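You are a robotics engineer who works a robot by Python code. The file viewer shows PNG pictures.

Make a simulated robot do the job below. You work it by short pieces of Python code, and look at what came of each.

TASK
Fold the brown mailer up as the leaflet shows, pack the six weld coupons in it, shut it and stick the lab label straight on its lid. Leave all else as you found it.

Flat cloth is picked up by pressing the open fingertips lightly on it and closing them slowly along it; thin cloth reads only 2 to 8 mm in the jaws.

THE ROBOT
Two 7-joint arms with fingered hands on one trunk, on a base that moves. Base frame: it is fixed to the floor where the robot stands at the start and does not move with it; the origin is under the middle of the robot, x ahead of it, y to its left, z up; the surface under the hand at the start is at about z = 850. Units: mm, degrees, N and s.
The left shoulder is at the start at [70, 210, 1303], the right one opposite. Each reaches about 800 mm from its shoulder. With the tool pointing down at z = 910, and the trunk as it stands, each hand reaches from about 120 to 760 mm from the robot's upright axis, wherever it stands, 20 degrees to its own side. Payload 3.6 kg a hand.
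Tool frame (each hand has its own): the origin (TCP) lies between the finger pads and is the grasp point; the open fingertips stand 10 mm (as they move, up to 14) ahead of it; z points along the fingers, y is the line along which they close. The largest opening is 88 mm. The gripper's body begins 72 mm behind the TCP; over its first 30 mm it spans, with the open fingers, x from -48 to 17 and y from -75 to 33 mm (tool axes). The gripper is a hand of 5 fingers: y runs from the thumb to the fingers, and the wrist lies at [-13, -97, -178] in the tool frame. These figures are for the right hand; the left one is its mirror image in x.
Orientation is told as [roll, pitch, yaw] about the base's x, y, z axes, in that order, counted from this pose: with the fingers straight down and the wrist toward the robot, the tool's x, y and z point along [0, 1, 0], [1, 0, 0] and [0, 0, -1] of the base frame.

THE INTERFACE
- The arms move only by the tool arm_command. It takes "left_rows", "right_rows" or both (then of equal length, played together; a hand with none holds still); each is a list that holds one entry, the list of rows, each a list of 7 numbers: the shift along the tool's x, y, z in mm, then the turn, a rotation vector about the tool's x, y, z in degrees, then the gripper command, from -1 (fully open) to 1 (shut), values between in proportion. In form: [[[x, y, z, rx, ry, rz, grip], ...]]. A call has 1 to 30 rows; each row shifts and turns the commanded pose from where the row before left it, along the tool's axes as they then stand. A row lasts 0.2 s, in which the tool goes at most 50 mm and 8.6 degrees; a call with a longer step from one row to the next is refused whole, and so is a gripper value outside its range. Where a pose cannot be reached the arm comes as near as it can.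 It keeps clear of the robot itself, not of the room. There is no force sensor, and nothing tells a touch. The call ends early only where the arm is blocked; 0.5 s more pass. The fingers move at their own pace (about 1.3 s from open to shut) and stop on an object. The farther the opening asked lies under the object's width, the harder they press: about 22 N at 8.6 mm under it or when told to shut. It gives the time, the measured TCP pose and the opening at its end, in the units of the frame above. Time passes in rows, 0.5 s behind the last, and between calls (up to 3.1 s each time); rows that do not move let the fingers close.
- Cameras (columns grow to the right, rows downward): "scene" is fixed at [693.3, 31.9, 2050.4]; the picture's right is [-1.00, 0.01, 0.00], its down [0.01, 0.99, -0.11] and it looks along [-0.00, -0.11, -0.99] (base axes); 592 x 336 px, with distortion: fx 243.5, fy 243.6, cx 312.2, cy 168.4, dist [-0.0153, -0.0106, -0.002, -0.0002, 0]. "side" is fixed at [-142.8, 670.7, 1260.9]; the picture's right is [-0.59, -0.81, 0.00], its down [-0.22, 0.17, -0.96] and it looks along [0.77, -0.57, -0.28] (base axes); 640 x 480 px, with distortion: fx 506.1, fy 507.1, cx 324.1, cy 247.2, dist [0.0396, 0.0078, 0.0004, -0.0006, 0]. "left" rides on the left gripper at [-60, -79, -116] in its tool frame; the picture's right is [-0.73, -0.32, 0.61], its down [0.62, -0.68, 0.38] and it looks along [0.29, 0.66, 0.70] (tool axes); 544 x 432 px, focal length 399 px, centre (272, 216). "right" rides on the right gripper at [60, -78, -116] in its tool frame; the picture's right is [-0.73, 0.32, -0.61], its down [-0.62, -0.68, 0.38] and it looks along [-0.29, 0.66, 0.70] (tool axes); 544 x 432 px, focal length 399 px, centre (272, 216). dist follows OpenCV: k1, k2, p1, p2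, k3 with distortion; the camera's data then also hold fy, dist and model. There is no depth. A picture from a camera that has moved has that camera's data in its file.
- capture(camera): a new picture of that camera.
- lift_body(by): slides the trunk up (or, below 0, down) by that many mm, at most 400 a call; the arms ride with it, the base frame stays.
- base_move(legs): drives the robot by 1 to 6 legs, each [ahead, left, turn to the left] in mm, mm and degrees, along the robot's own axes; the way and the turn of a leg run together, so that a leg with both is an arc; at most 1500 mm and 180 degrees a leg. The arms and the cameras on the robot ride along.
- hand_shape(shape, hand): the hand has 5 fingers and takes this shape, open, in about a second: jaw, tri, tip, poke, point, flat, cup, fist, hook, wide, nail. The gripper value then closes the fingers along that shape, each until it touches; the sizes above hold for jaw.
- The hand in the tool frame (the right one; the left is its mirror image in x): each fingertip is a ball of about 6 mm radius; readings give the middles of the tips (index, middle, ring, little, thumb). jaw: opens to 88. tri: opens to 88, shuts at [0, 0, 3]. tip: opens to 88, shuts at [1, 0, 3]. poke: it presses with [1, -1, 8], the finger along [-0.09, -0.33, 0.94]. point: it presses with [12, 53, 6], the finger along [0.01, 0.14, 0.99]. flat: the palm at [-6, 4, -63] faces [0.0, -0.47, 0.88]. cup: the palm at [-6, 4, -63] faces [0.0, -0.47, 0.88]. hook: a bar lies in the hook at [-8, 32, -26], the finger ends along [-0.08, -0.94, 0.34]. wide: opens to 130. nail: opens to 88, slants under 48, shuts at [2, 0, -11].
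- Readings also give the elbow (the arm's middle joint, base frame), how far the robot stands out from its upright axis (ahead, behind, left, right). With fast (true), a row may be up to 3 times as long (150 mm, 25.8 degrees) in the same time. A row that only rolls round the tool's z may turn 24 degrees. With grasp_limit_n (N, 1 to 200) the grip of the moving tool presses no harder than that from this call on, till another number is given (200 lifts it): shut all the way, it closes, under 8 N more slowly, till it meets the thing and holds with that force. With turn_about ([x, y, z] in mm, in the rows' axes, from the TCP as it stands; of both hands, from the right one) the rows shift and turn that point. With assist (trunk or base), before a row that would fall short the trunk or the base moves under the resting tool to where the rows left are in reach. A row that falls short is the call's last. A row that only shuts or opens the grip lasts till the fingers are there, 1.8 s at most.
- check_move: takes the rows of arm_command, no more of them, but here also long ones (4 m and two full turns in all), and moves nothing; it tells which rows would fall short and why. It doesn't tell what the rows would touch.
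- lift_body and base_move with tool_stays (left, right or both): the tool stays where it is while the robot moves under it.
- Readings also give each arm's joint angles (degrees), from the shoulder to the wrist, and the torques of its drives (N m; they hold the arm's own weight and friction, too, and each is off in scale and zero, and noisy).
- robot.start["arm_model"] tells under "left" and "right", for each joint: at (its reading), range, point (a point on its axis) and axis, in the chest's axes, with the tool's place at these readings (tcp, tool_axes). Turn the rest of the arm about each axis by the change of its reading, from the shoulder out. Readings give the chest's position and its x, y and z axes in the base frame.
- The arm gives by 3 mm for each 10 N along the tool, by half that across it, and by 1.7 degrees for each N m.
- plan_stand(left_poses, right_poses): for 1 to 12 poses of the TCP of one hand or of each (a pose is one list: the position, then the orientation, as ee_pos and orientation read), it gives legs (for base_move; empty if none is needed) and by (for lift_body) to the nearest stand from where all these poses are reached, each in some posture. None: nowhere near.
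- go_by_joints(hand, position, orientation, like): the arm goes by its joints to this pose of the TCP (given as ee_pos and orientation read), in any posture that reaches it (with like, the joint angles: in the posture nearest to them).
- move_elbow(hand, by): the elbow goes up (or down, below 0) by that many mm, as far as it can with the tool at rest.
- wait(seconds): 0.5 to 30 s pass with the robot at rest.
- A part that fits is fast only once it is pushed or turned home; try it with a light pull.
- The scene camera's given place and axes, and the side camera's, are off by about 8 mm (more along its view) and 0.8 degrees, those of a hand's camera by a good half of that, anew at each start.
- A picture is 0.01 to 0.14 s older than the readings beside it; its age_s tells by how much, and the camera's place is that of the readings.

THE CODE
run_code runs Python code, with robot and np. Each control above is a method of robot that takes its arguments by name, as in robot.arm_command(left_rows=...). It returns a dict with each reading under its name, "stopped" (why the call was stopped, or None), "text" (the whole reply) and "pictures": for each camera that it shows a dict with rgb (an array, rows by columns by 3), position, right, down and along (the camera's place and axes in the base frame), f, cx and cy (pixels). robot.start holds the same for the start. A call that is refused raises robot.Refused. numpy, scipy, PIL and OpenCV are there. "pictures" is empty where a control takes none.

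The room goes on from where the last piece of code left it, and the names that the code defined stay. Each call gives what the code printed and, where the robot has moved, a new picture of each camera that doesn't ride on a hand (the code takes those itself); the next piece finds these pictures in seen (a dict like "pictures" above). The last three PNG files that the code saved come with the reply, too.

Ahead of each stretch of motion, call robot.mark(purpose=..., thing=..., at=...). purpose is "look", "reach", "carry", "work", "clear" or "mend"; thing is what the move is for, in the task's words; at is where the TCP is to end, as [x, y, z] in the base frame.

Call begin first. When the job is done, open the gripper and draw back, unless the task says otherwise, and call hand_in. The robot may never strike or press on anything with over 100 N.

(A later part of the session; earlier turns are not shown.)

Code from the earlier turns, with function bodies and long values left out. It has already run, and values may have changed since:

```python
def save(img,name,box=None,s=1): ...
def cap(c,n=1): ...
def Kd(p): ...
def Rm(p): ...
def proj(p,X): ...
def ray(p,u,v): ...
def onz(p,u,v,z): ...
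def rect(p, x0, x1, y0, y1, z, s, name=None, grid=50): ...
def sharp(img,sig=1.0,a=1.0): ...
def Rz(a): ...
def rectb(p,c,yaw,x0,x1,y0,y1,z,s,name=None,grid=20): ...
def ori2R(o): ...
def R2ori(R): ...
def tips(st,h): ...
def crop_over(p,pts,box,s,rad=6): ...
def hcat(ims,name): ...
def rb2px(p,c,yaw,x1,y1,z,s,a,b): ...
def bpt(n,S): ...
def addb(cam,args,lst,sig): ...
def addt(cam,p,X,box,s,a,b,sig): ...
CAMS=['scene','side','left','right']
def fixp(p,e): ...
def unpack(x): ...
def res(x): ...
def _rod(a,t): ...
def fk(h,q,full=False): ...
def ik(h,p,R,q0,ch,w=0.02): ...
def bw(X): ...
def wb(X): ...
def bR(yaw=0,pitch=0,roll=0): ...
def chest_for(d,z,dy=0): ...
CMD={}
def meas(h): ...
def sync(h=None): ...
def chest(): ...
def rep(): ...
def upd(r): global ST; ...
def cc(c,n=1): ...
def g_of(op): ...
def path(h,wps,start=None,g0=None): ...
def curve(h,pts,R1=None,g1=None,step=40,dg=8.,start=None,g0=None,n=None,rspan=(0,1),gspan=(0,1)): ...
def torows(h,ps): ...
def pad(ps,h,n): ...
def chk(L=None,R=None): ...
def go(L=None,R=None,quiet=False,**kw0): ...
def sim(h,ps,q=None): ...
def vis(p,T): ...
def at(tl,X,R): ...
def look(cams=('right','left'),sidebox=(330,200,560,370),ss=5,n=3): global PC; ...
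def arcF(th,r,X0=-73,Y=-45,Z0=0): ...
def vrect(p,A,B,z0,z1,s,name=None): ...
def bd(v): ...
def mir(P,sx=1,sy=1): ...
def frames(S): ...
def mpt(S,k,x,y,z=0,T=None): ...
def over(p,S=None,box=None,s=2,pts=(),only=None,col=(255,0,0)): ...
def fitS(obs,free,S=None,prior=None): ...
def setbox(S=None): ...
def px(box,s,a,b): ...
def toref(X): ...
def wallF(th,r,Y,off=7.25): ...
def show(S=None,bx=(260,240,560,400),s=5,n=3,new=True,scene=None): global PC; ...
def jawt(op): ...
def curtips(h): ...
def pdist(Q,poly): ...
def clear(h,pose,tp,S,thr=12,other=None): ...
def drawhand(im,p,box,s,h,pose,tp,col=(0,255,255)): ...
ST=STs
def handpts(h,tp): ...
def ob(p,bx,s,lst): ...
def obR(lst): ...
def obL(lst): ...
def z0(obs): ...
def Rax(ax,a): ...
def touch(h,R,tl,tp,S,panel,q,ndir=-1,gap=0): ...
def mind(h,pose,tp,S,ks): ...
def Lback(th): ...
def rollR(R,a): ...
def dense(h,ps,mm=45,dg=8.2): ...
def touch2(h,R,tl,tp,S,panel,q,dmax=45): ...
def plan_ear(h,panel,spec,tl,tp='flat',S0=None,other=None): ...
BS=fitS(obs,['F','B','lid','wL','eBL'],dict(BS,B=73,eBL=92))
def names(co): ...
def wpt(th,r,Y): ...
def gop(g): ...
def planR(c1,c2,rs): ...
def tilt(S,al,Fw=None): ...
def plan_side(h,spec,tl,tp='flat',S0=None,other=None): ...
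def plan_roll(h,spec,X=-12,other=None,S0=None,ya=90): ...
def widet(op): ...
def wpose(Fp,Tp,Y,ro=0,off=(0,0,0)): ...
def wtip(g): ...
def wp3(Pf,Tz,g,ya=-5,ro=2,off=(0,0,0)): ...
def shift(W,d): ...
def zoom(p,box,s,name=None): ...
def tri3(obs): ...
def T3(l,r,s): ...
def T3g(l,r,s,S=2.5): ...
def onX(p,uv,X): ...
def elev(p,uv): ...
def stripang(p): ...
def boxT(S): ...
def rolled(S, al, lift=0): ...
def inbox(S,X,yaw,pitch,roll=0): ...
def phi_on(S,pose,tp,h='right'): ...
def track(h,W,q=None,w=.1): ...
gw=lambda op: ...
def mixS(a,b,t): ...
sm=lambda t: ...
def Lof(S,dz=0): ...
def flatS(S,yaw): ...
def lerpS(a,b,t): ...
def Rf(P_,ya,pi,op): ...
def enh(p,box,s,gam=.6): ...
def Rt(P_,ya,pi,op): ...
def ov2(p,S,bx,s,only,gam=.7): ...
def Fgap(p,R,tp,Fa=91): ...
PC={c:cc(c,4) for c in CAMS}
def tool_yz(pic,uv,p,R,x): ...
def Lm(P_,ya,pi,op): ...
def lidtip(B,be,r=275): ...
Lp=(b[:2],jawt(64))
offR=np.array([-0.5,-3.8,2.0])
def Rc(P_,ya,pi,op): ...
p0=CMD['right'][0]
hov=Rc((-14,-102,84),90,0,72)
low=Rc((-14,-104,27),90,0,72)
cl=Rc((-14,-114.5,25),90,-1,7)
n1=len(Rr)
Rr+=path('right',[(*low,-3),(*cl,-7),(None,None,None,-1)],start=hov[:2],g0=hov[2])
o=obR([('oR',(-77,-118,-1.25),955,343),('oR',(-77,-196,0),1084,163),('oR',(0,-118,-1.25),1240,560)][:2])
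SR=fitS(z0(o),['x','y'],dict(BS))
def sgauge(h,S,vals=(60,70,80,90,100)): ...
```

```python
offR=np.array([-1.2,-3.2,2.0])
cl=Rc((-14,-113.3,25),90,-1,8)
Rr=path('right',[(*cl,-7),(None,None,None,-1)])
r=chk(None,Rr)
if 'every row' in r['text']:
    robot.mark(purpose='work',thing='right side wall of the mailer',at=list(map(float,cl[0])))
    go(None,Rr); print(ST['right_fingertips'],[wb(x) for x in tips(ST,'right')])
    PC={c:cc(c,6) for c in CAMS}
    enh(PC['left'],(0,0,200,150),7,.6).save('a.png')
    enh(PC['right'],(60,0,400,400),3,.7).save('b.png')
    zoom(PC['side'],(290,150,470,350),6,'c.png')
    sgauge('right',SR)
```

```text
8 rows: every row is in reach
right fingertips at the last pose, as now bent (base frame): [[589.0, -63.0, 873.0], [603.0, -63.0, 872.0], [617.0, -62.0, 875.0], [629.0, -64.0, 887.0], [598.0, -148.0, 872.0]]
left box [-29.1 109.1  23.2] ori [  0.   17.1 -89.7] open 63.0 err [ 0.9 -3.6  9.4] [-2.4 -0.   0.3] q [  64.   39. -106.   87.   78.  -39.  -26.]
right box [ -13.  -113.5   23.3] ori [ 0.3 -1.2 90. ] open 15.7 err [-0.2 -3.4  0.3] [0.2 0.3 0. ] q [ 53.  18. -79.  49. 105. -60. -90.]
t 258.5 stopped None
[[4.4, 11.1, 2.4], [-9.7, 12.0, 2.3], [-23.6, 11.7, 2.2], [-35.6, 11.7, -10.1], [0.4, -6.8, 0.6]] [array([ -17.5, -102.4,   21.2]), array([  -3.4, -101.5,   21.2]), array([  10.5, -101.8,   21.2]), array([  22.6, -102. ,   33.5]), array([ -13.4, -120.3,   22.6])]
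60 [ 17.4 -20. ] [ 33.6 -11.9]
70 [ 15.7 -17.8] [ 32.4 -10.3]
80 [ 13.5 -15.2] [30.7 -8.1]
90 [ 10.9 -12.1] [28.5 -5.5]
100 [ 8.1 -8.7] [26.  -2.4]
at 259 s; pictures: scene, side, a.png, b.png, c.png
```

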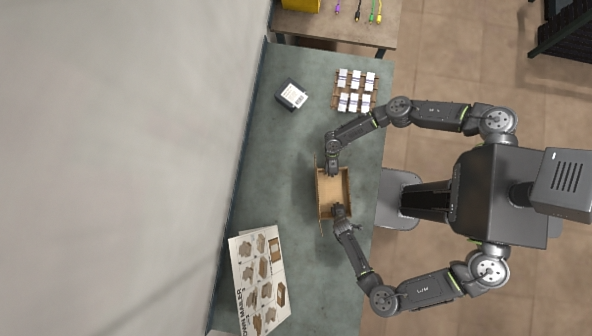

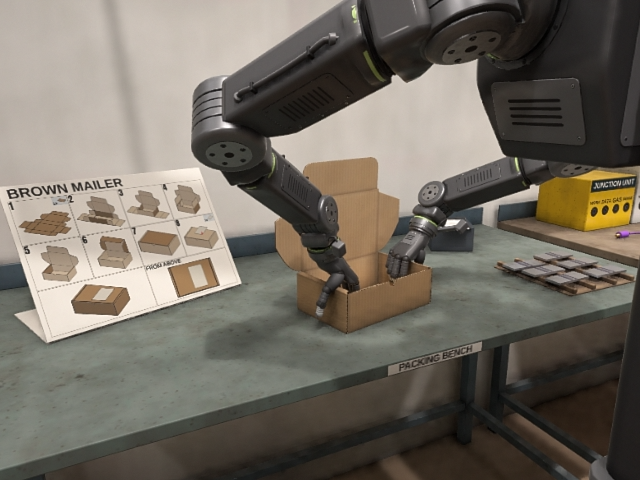

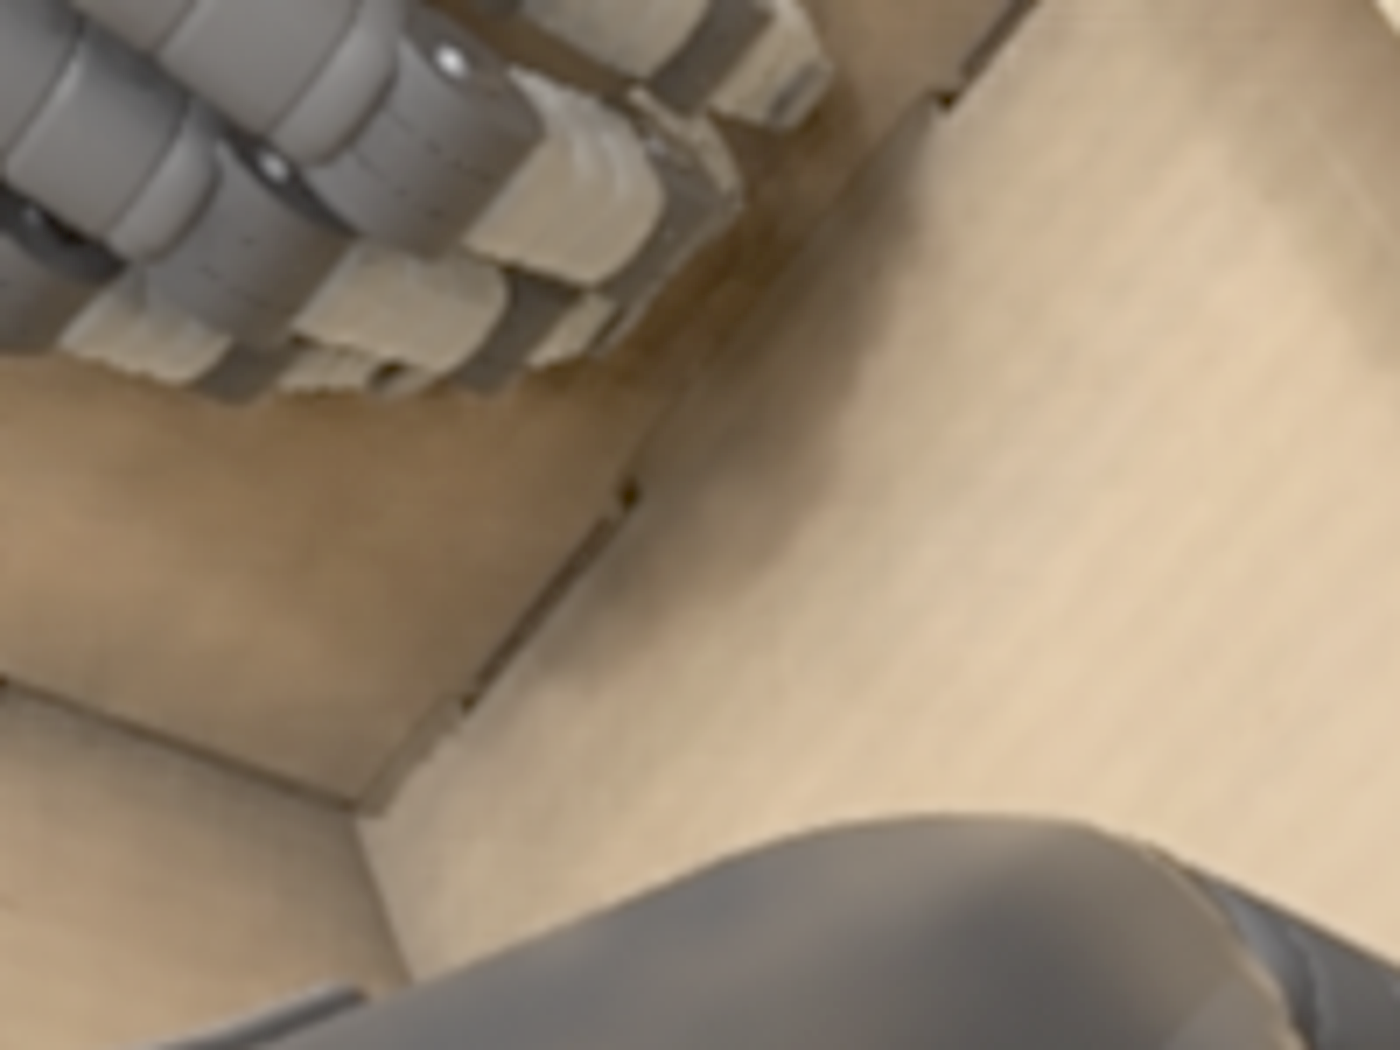

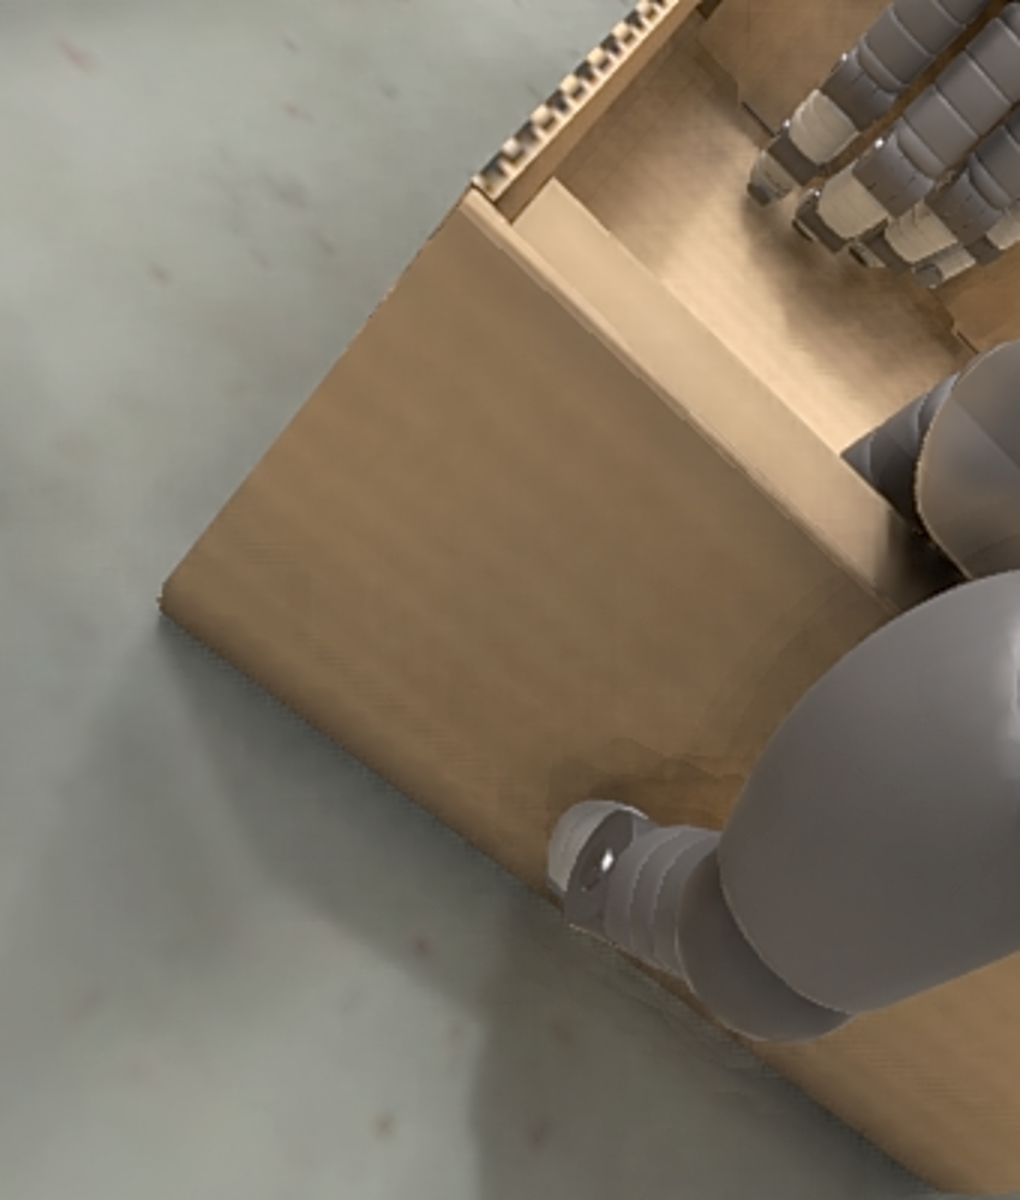

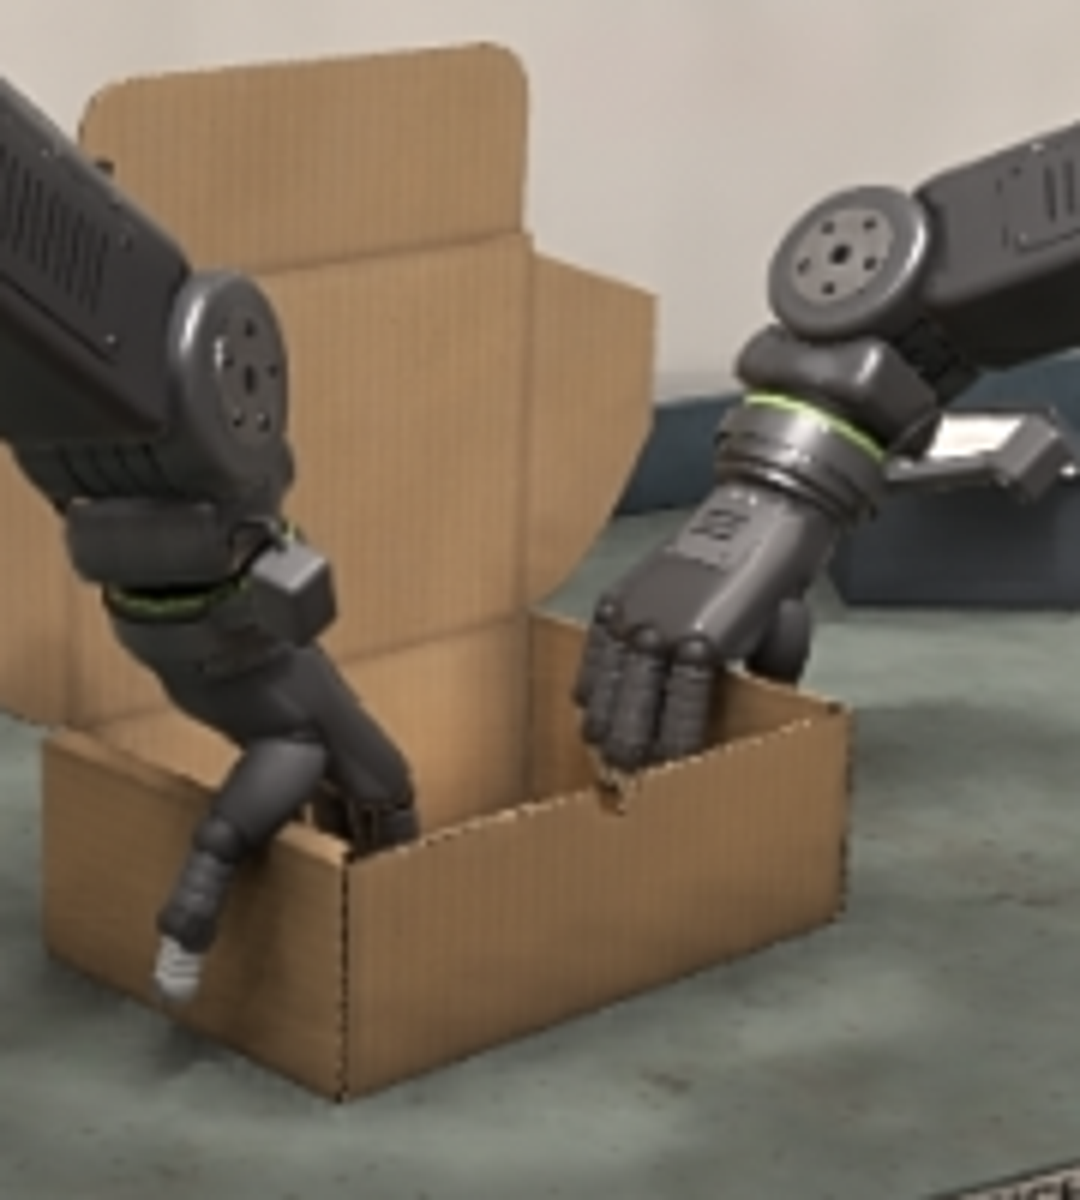

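```python
a=Rc((-14,-113.8,13.5),90,-1,11); b=Rc((-14,-113.8,10.5),90,-1,30); c=Rc((-14,-113.8,7),90,-1,116)
Rr=path('right',[(*a,-3),(*b,-2),(b[0],None,gw(100),-4),(*c,-2),(None,None,None,-2)])
r=chk(None,Rr)
def look_lock():
    global PC
    PC={c:cc(c,6) for c in CAMS}
    enh(PC['left'],(0,0,200,150),7,.6).save('a.png')
    hcat([enh(PC['right'],(130,20,400,300),3,.7),enh(PC['right'],(180,30,280,130),8,.7)],'b.png')
    zoom(PC['side'],(290,150,470,350),5,'c.png')
if 'every row' in r['text']:
    robot.mark(purpose='work',thing='right side wall of the mailer',at=list(map(float,c[0])))
    go(None,Rr); print([wb(x) for x in tips(ST,'right')])
    look_lock(); sgauge('right',SR)
```

```text
13 rows: every row is in reach
right fingertips at the last pose, as now bent (base frame): [[591.0, -94.0, 855.0], [604.0, -93.0, 855.0], [618.0, -92.0, 856.0], [631.0, -92.0, 867.0], [595.0, -111.0, 857.0]]
left box [-29.4 109.3  23.3] ori [  0.   17.2 -89.7] open 63.0 err [ 0.6 -3.4  9.5] [-2.3 -0.   0.3] q [  64.   39. -106.   87.   78.  -40.  -26.]
right box [ -12.9 -111.4   12.7] ori [-0.6 -1.4 90.2] open 115.3 err [-0.1 -0.8  7.7] [ 0.4 -0.6  0.2] q [ 52.  16. -78.  44. 106. -59. -93.]
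t 263.6 stopped None
[array([-18. , -49. ,  20.2]), array([ -4.5, -48. ,  20.3]), array([ 10.9, -47.5,  23.7]), array([ 23. , -51.7,  40.9]), array([ -13.1, -175.2,   18.6])]
60 [ 19.2 -21.7] [ 37.  -12.1]
70 [ 16.9 -19. ] [ 35.3 -10. ]
80 [ 14.1 -15.8] [33.  -7.4]
90 [ 11.  -12.2] [30.3 -4.3]
100 [ 7.6 -8.4] [27.2 -0.7]
at 264 s; pictures: scene, side, a.png, b.png, c.png
```

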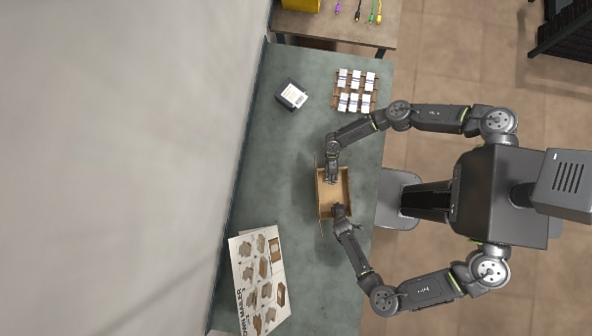

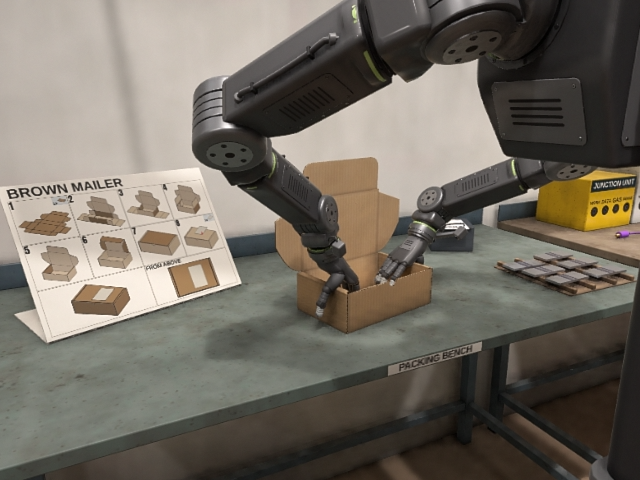

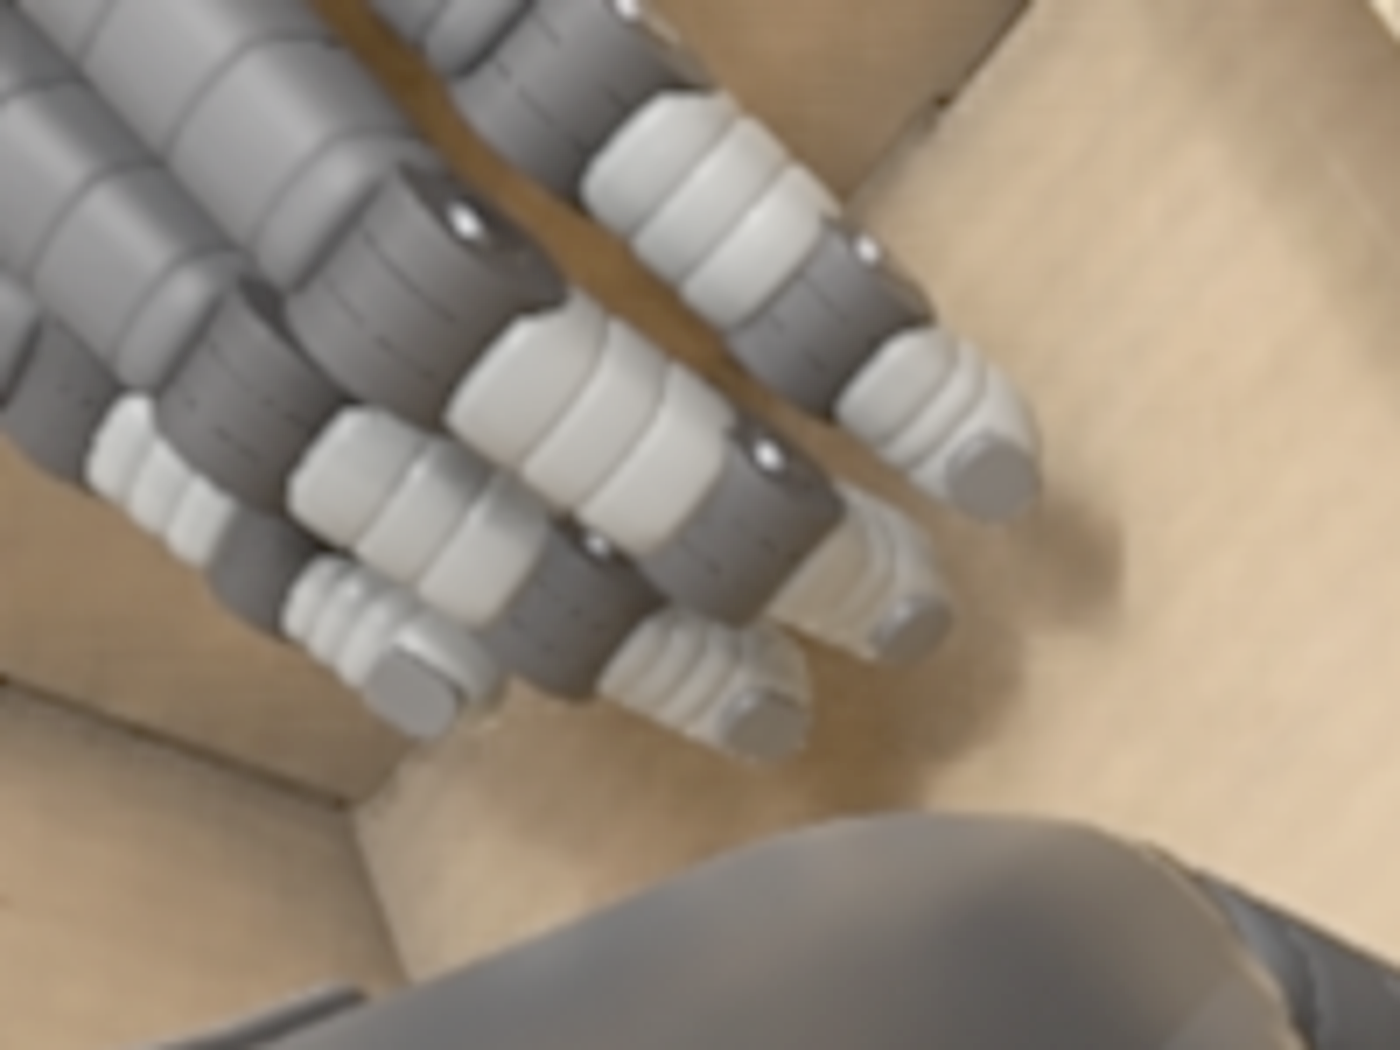

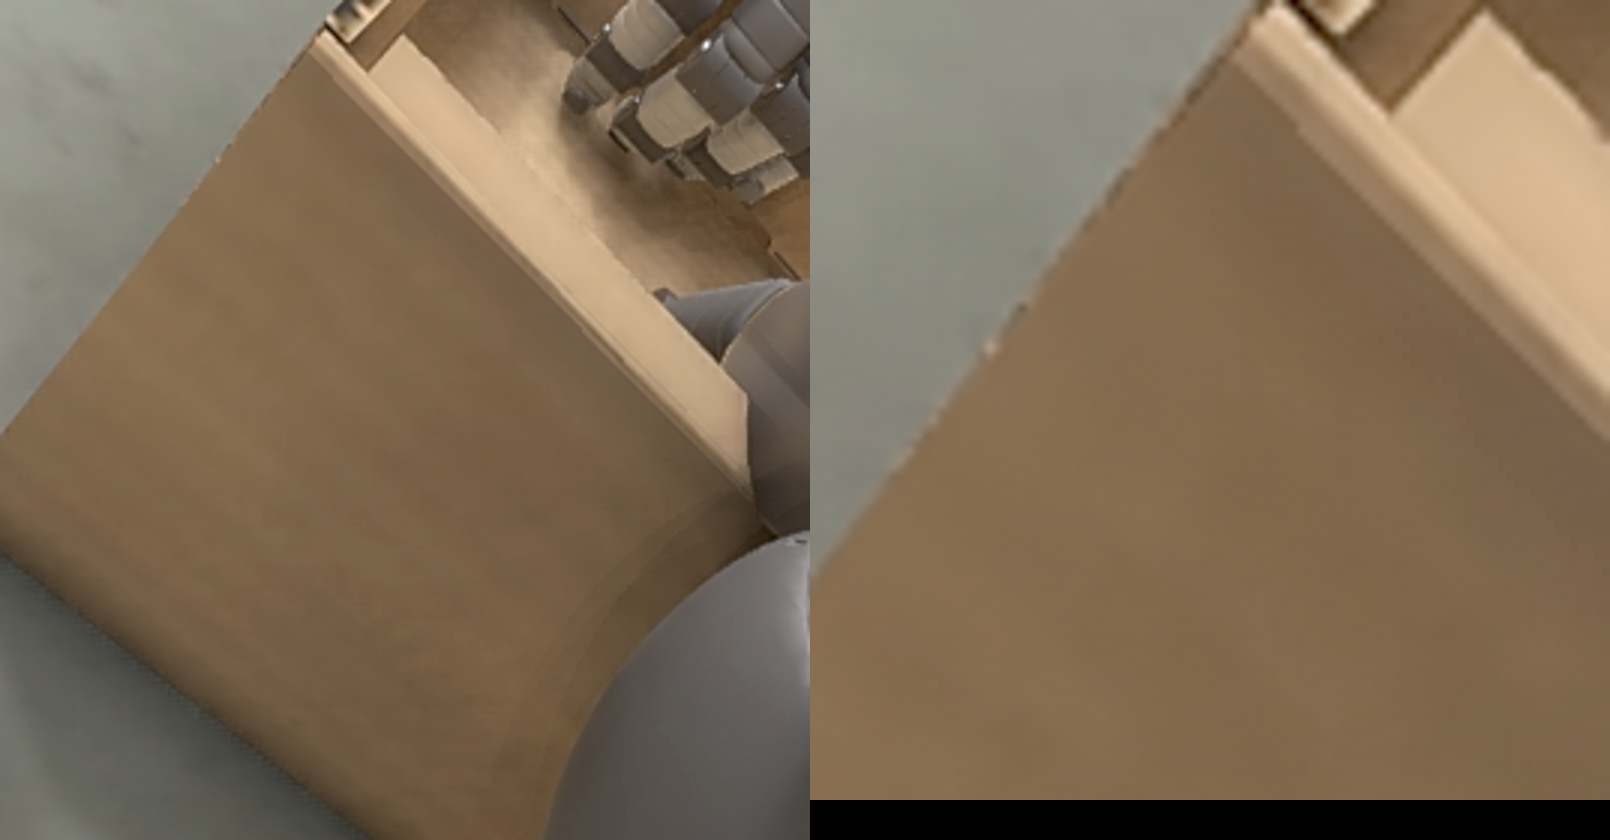

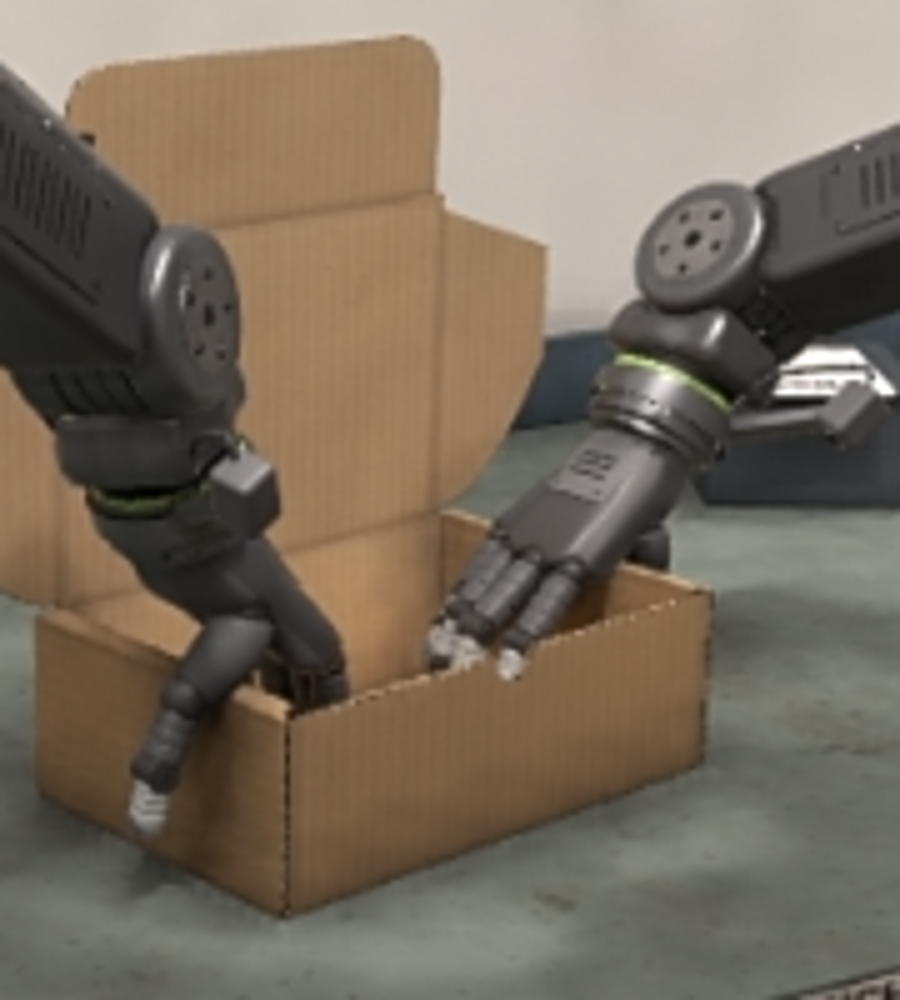

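```python
Rr=path('right',[(CMD['right'][0]+bd((0,-1,-7.5)),None,None,-3),(None,None,None,-1)])
r=chk(None,Rr)
def look_lock():
    global PC
    PC={c:cc(c,6) for c in CAMS}
    enh(PC['left'],(90,0,190,60),12,.6).save('a.png')
    hcat([enh(PC['right'],(130,0,400,280),3,.7),enh(PC['right'],(215,0,295,80),10,.7)],'b.png')
if 'every row' in r['text']:
    go(None,Rr); print([wb(x) for x in tips(ST,'right')])
    look_lock(); sgauge('right',SR)
```

```text
4 rows: every row is in reach
right fingertips at the last pose, as now bent (base frame): [[588.0, -44.0, 857.0], [602.0, -42.0, 857.0], [617.0, -41.0, 860.0], [630.0, -45.0, 876.0], [599.0, -170.0, 855.0]]
left box [-31.  109.5  23.7] ori [  0.1  17.3 -89.6] open 63.3 err [-1.  -3.2  9.9] [-2.2 -0.1  0.4] q [  64.   39. -106.   87.   78.  -40.  -26.]
right box [ -11.8 -111.5    9.1] ori [-0.9 -1.3 90.4] open 115.4 err [ 1.   0.1 11.6] [ 0.3 -0.9  0.4] q [ 51.  15. -77.  43. 106. -59. -94.]
t 264.5 stopped None
[array([-17. , -49.1,  16.4]), array([ -3.5, -48. ,  16.7]), array([ 11.8, -47.4,  20.1]), array([ 23.9, -51.5,  37.4]), array([ -12.6, -175.8,   14.7])]
60 [ 19.8 -22.1] [ 38.1 -11.7]
70 [ 17.2 -19.1] [36.  -9.5]
80 [ 14.1 -15.7] [33.5 -6.6]
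90 [ 10.7 -11.9] [30.5 -3.2]
100 [ 7.1 -7.8] [27.1  0.5]
at 264 s; pictures: scene, side, a.png, b.png
```

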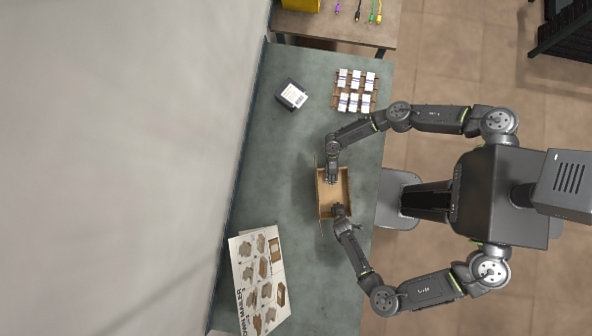

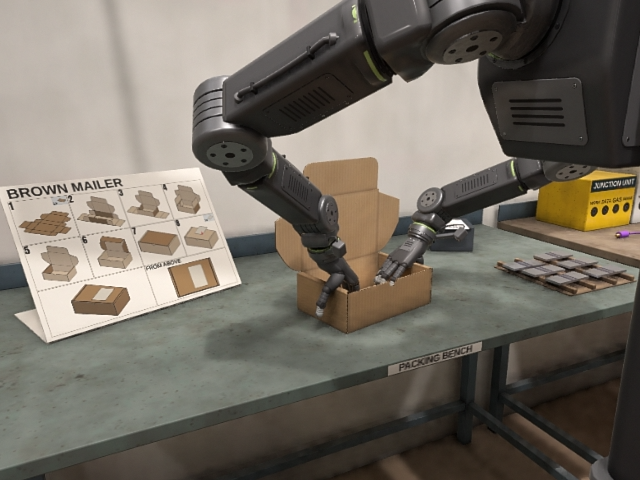

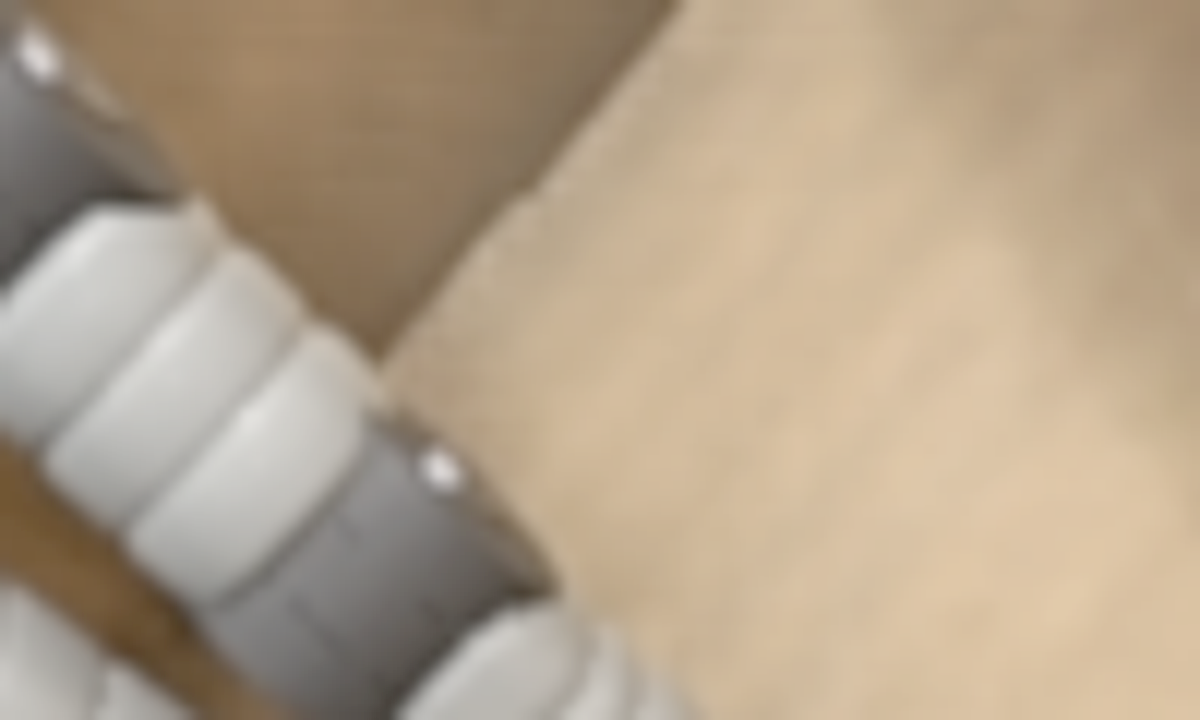

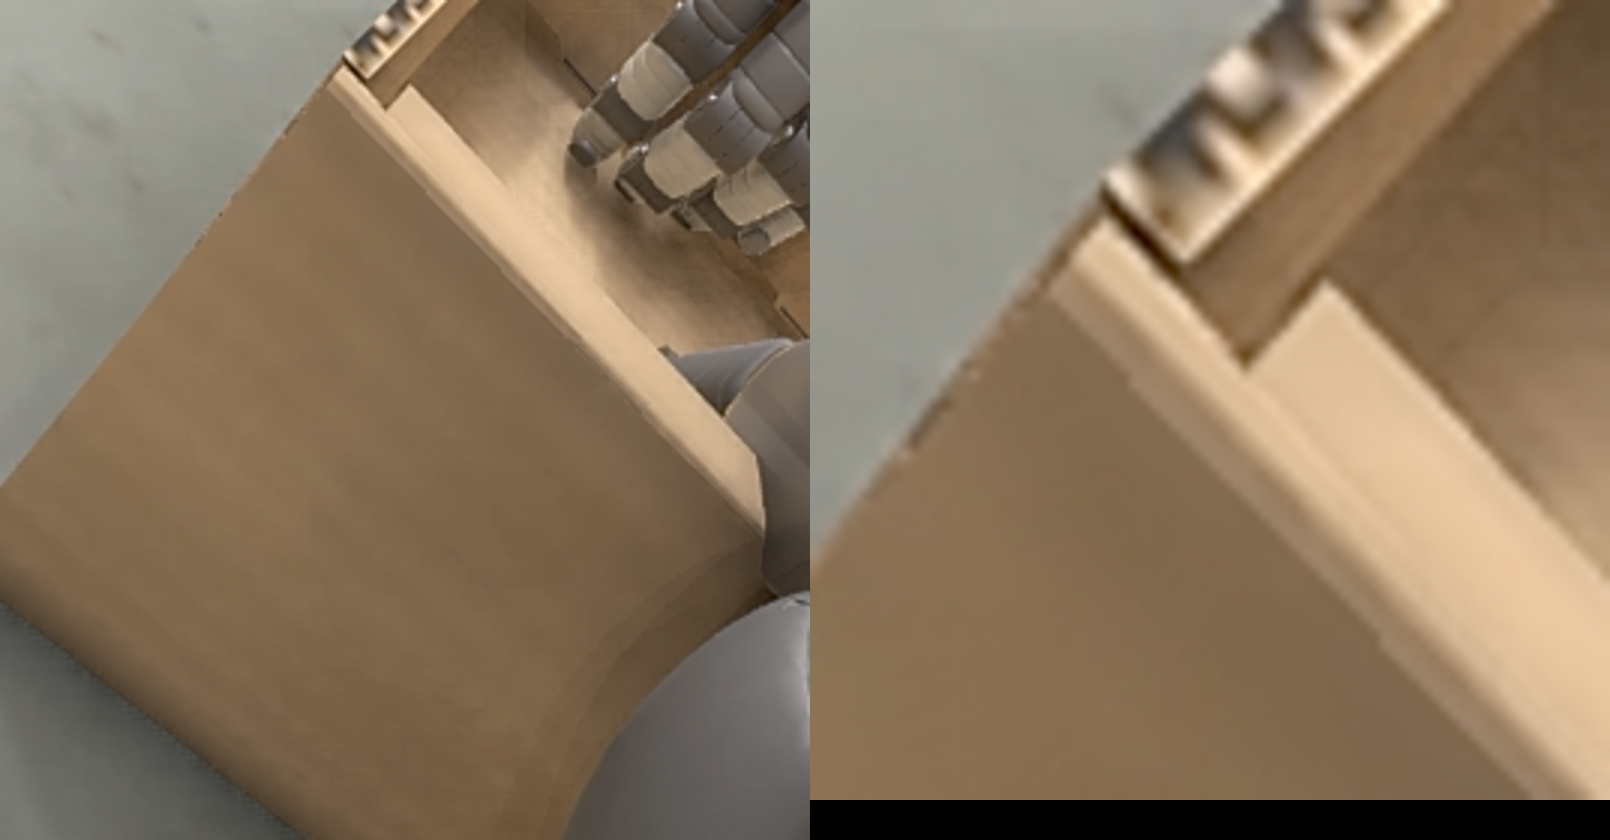

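```python
offL=np.array([0,-0.8,0.3])
def Lc(P_,ya,pi,op,wide=False): return bw(np.array(P_,float)-offL),bR(ya,pi),(gw(op) if wide else g_of(op))
u=Lm((-21,77,9),-90,8,66)
a=Lc((-22,109,26),-90,0,66); cl=Lc((-20,115.5,24),-90,-1,8)
L=path('left',[(*u,-3),(*a,-2),(*cl,-6),(None,None,None,-1)])
r=chk(L)
def look_lockL():
    global PC
    PC={c:cc(c,6) for c in CAMS}
    enh(PC['right'],(270,0,420,130),8,.6).save('a.png')
    hcat([enh(PC['left'],(130,0,400,280),3,.7),enh(PC['left'],(250,30,330,110),10,.7)],'b.png')
    zoom(PC['side'],(290,150,470,350),5,'c.png')
if 'every row' in r['text']:
    robot.mark(purpose='work',thing='left side wall of the mailer',at=list(map(float,cl[0])))
    go(L); print([wb(x) for x in tips(ST,'left')])
    look_lockL(); sgauge('left',BS)
```

```text
12 rows: every row is in reach
left fingertips at the last pose, as now bent (base frame): [[577.0, 84.0, 872.0], [591.0, 87.0, 872.0], [604.0, 92.0, 875.0], [617.0, 91.0, 885.0], [579.0, 164.0, 872.0]]
left box [-23.8 118.4  23.2] ori [  0.   -0.9 -89.9] open 15.0 err [-3.8  2.1 -0.5] [0.1 0.  0.1] q [ 53.  47. -95.  84. 105. -30. -62.]
right box [ -11.9 -109.8    9.2] ori [-1.2 -1.5 90.3] open 115.4 err [ 0.9  1.8 11.7] [ 0.5 -1.2  0.3] q [ 51.  15. -77.  44. 106. -59. -94.]
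t 267.4 stopped None
[array([-29.1, 108.2,  20.9]), array([-14.8, 107.5,  21.6]), array([  0.1, 106.7,  22.5]), array([ 11.9, 106.8,  33.7]), array([-24.6, 123.7,  22.7])]
60 [-17.  -20.3] [-32.9 -12.3]
70 [-15.  -18.4] [-31.4 -11.1]
80 [-12.6 -16. ] [-29.5  -9.2]
90 [ -9.8 -13.2] [-27.1  -6.9]
100 [ -6.9 -10.1] [-24.4  -4.2]
at 267 s; pictures: scene, side, a.png, b.png, c.png
```

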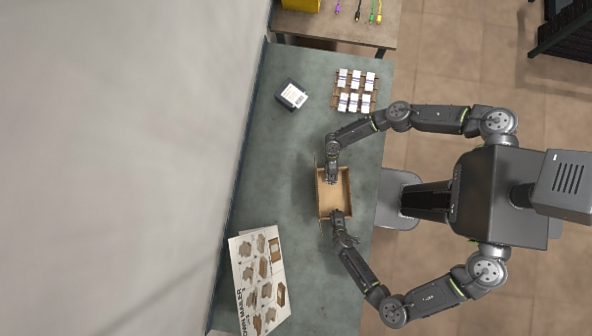

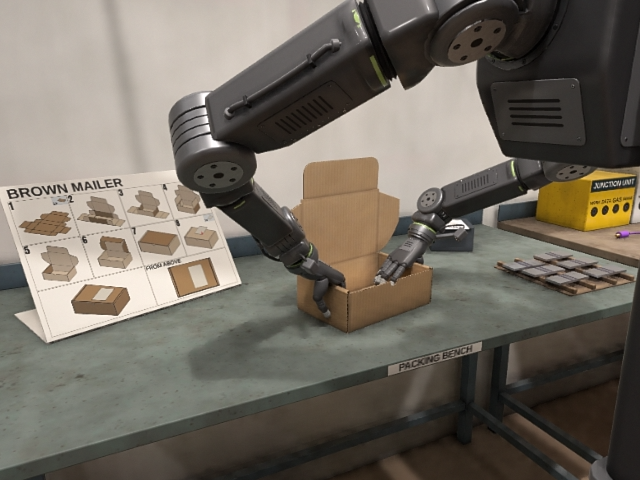

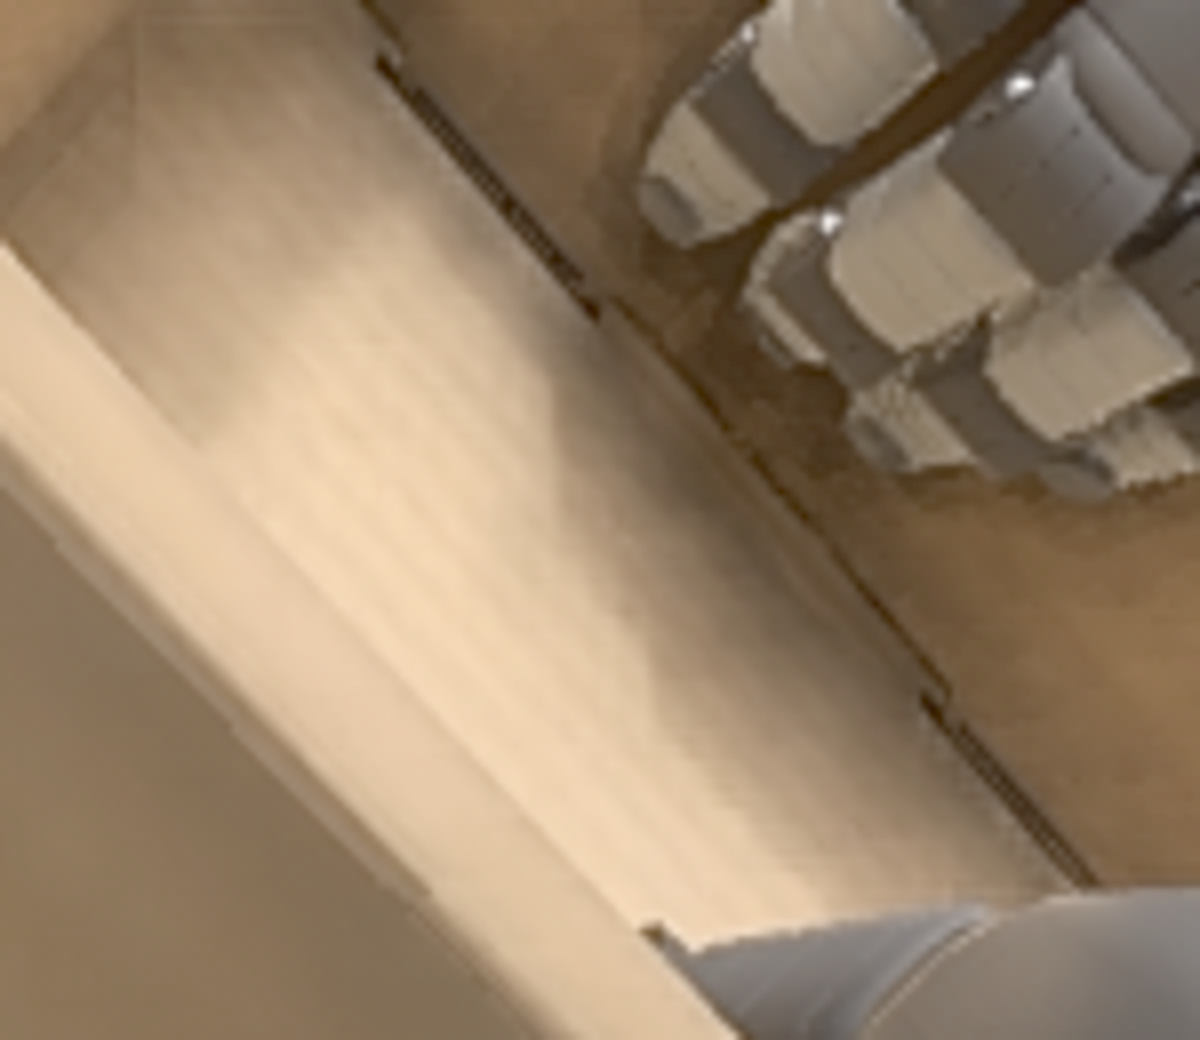

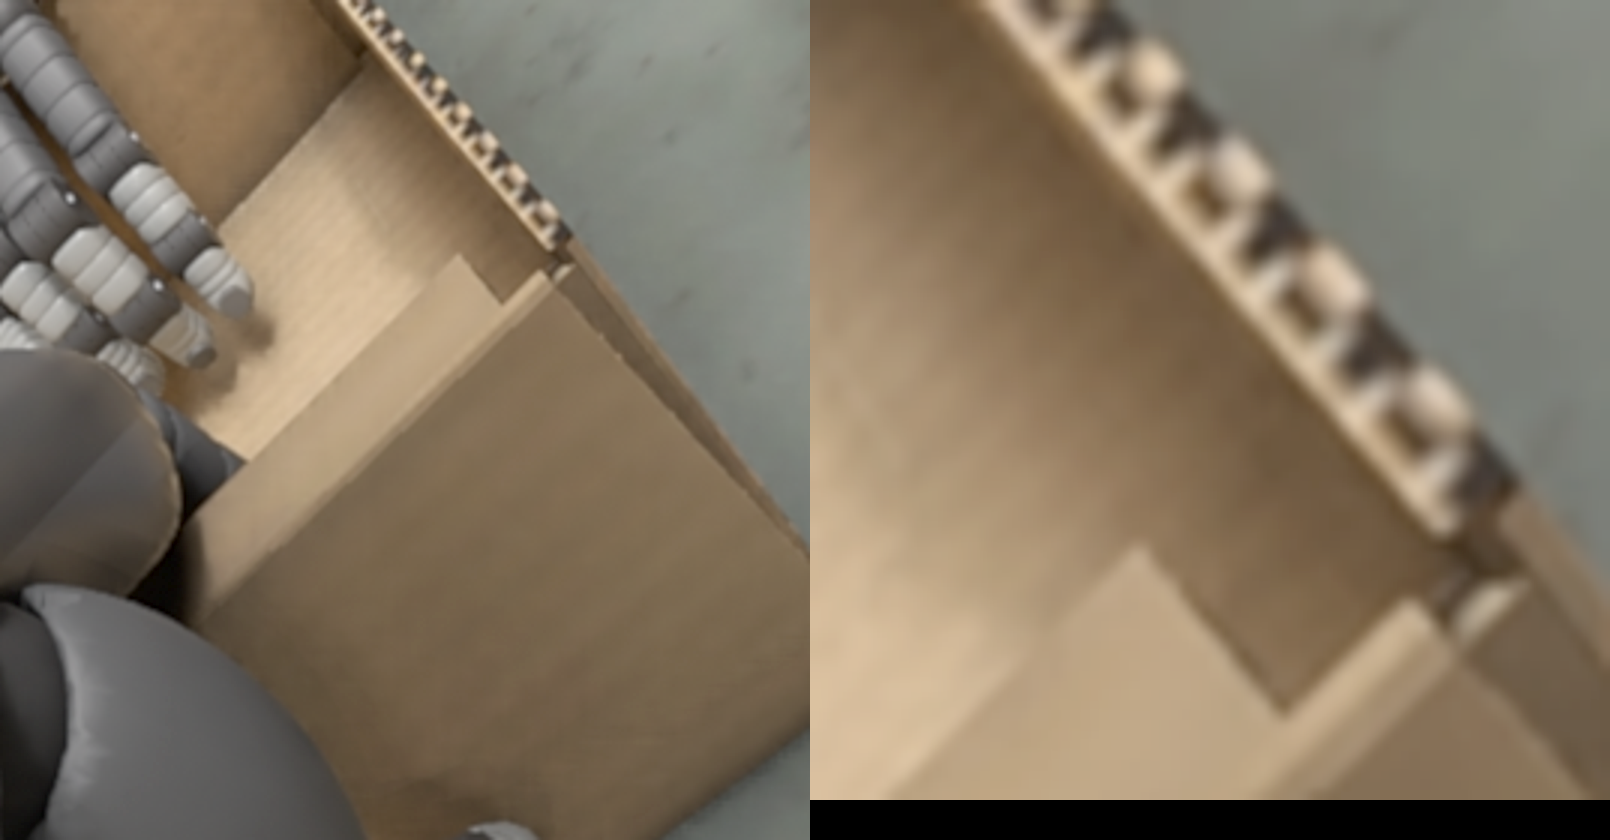

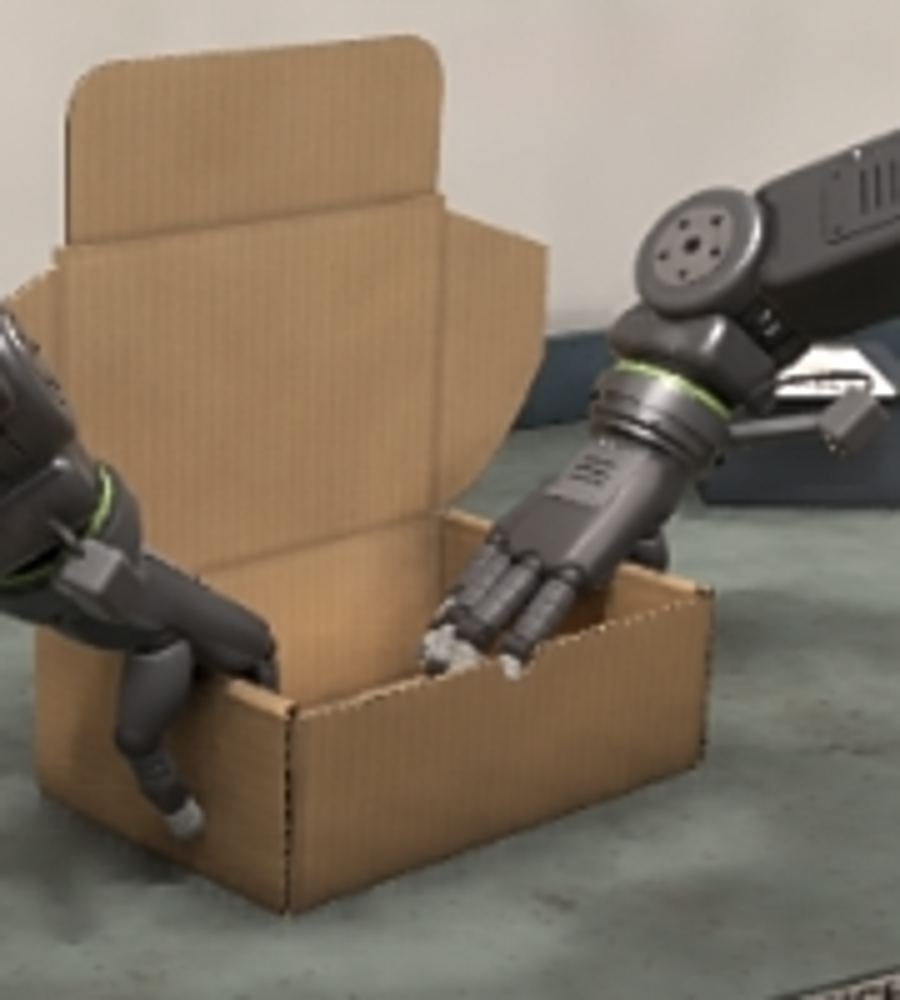

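```python
p0=wb(CMD['left'][0]); print(p0)
L=path('left',[(bw((p0[0],114.6,14.5)),None,g_of(12),-3),(bw((p0[0],114.6,8.5)),None,g_of(15),-3),(None,None,None,-1)])
r=chk(L)
if 'every row' in r['text']:
    robot.mark(purpose='work',thing='left side wall of the mailer',at=list(map(float,L[-1][0])))
    go(L); print([wb(x) for x in tips(ST,'left')])
    look_lockL(); sgauge('left',BS)
```

```text
[-20.  116.3  23.7]
7 rows: every row is in reach
left fingertips at the last pose, as now bent (base frame): [[576.0, 111.0, 857.0], [590.0, 111.0, 858.0], [604.0, 111.0, 859.0], [617.0, 111.0, 870.0], [579.0, 127.0, 859.0]]
left box [-22.2 115.   13.9] ori [  0.7  -0.9 -90.1] open 16.7 err [-2.2  0.4  5.4] [ 0.1 -0.7 -0.1] q [ 52.  45. -94.  82. 105. -29. -64.]
right box [  -9.4 -112.1   10.1] ori [-1.1 -1.4 90.2] open 115.4 err [ 3.4 -0.5 12.6] [ 0.4 -1.1  0.2] q [ 51.  15. -77.  43. 106. -59. -94.]
t 269.1 stopped None
[array([-27.9, 103.5,  11.2]), array([-13.2, 104. ,  12.4]), array([  1.3, 104.4,  14.6]), array([ 14.6, 104.3,  24.7]), array([-23.1, 124.8,  12.8])]
60 [-18.5 -22. ] [-35.9 -12.9]
70 [-16.  -19.8] [-34.  -11.3]
80 [-13. -17.] [-31.5  -9.1]
90 [ -9.8 -13.8] [-28.6  -6.4]
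100 [ -6.3 -10.2] [-25.4  -3.2]
at 269 s; pictures: scene, side, a.png, b.png, c.png
```

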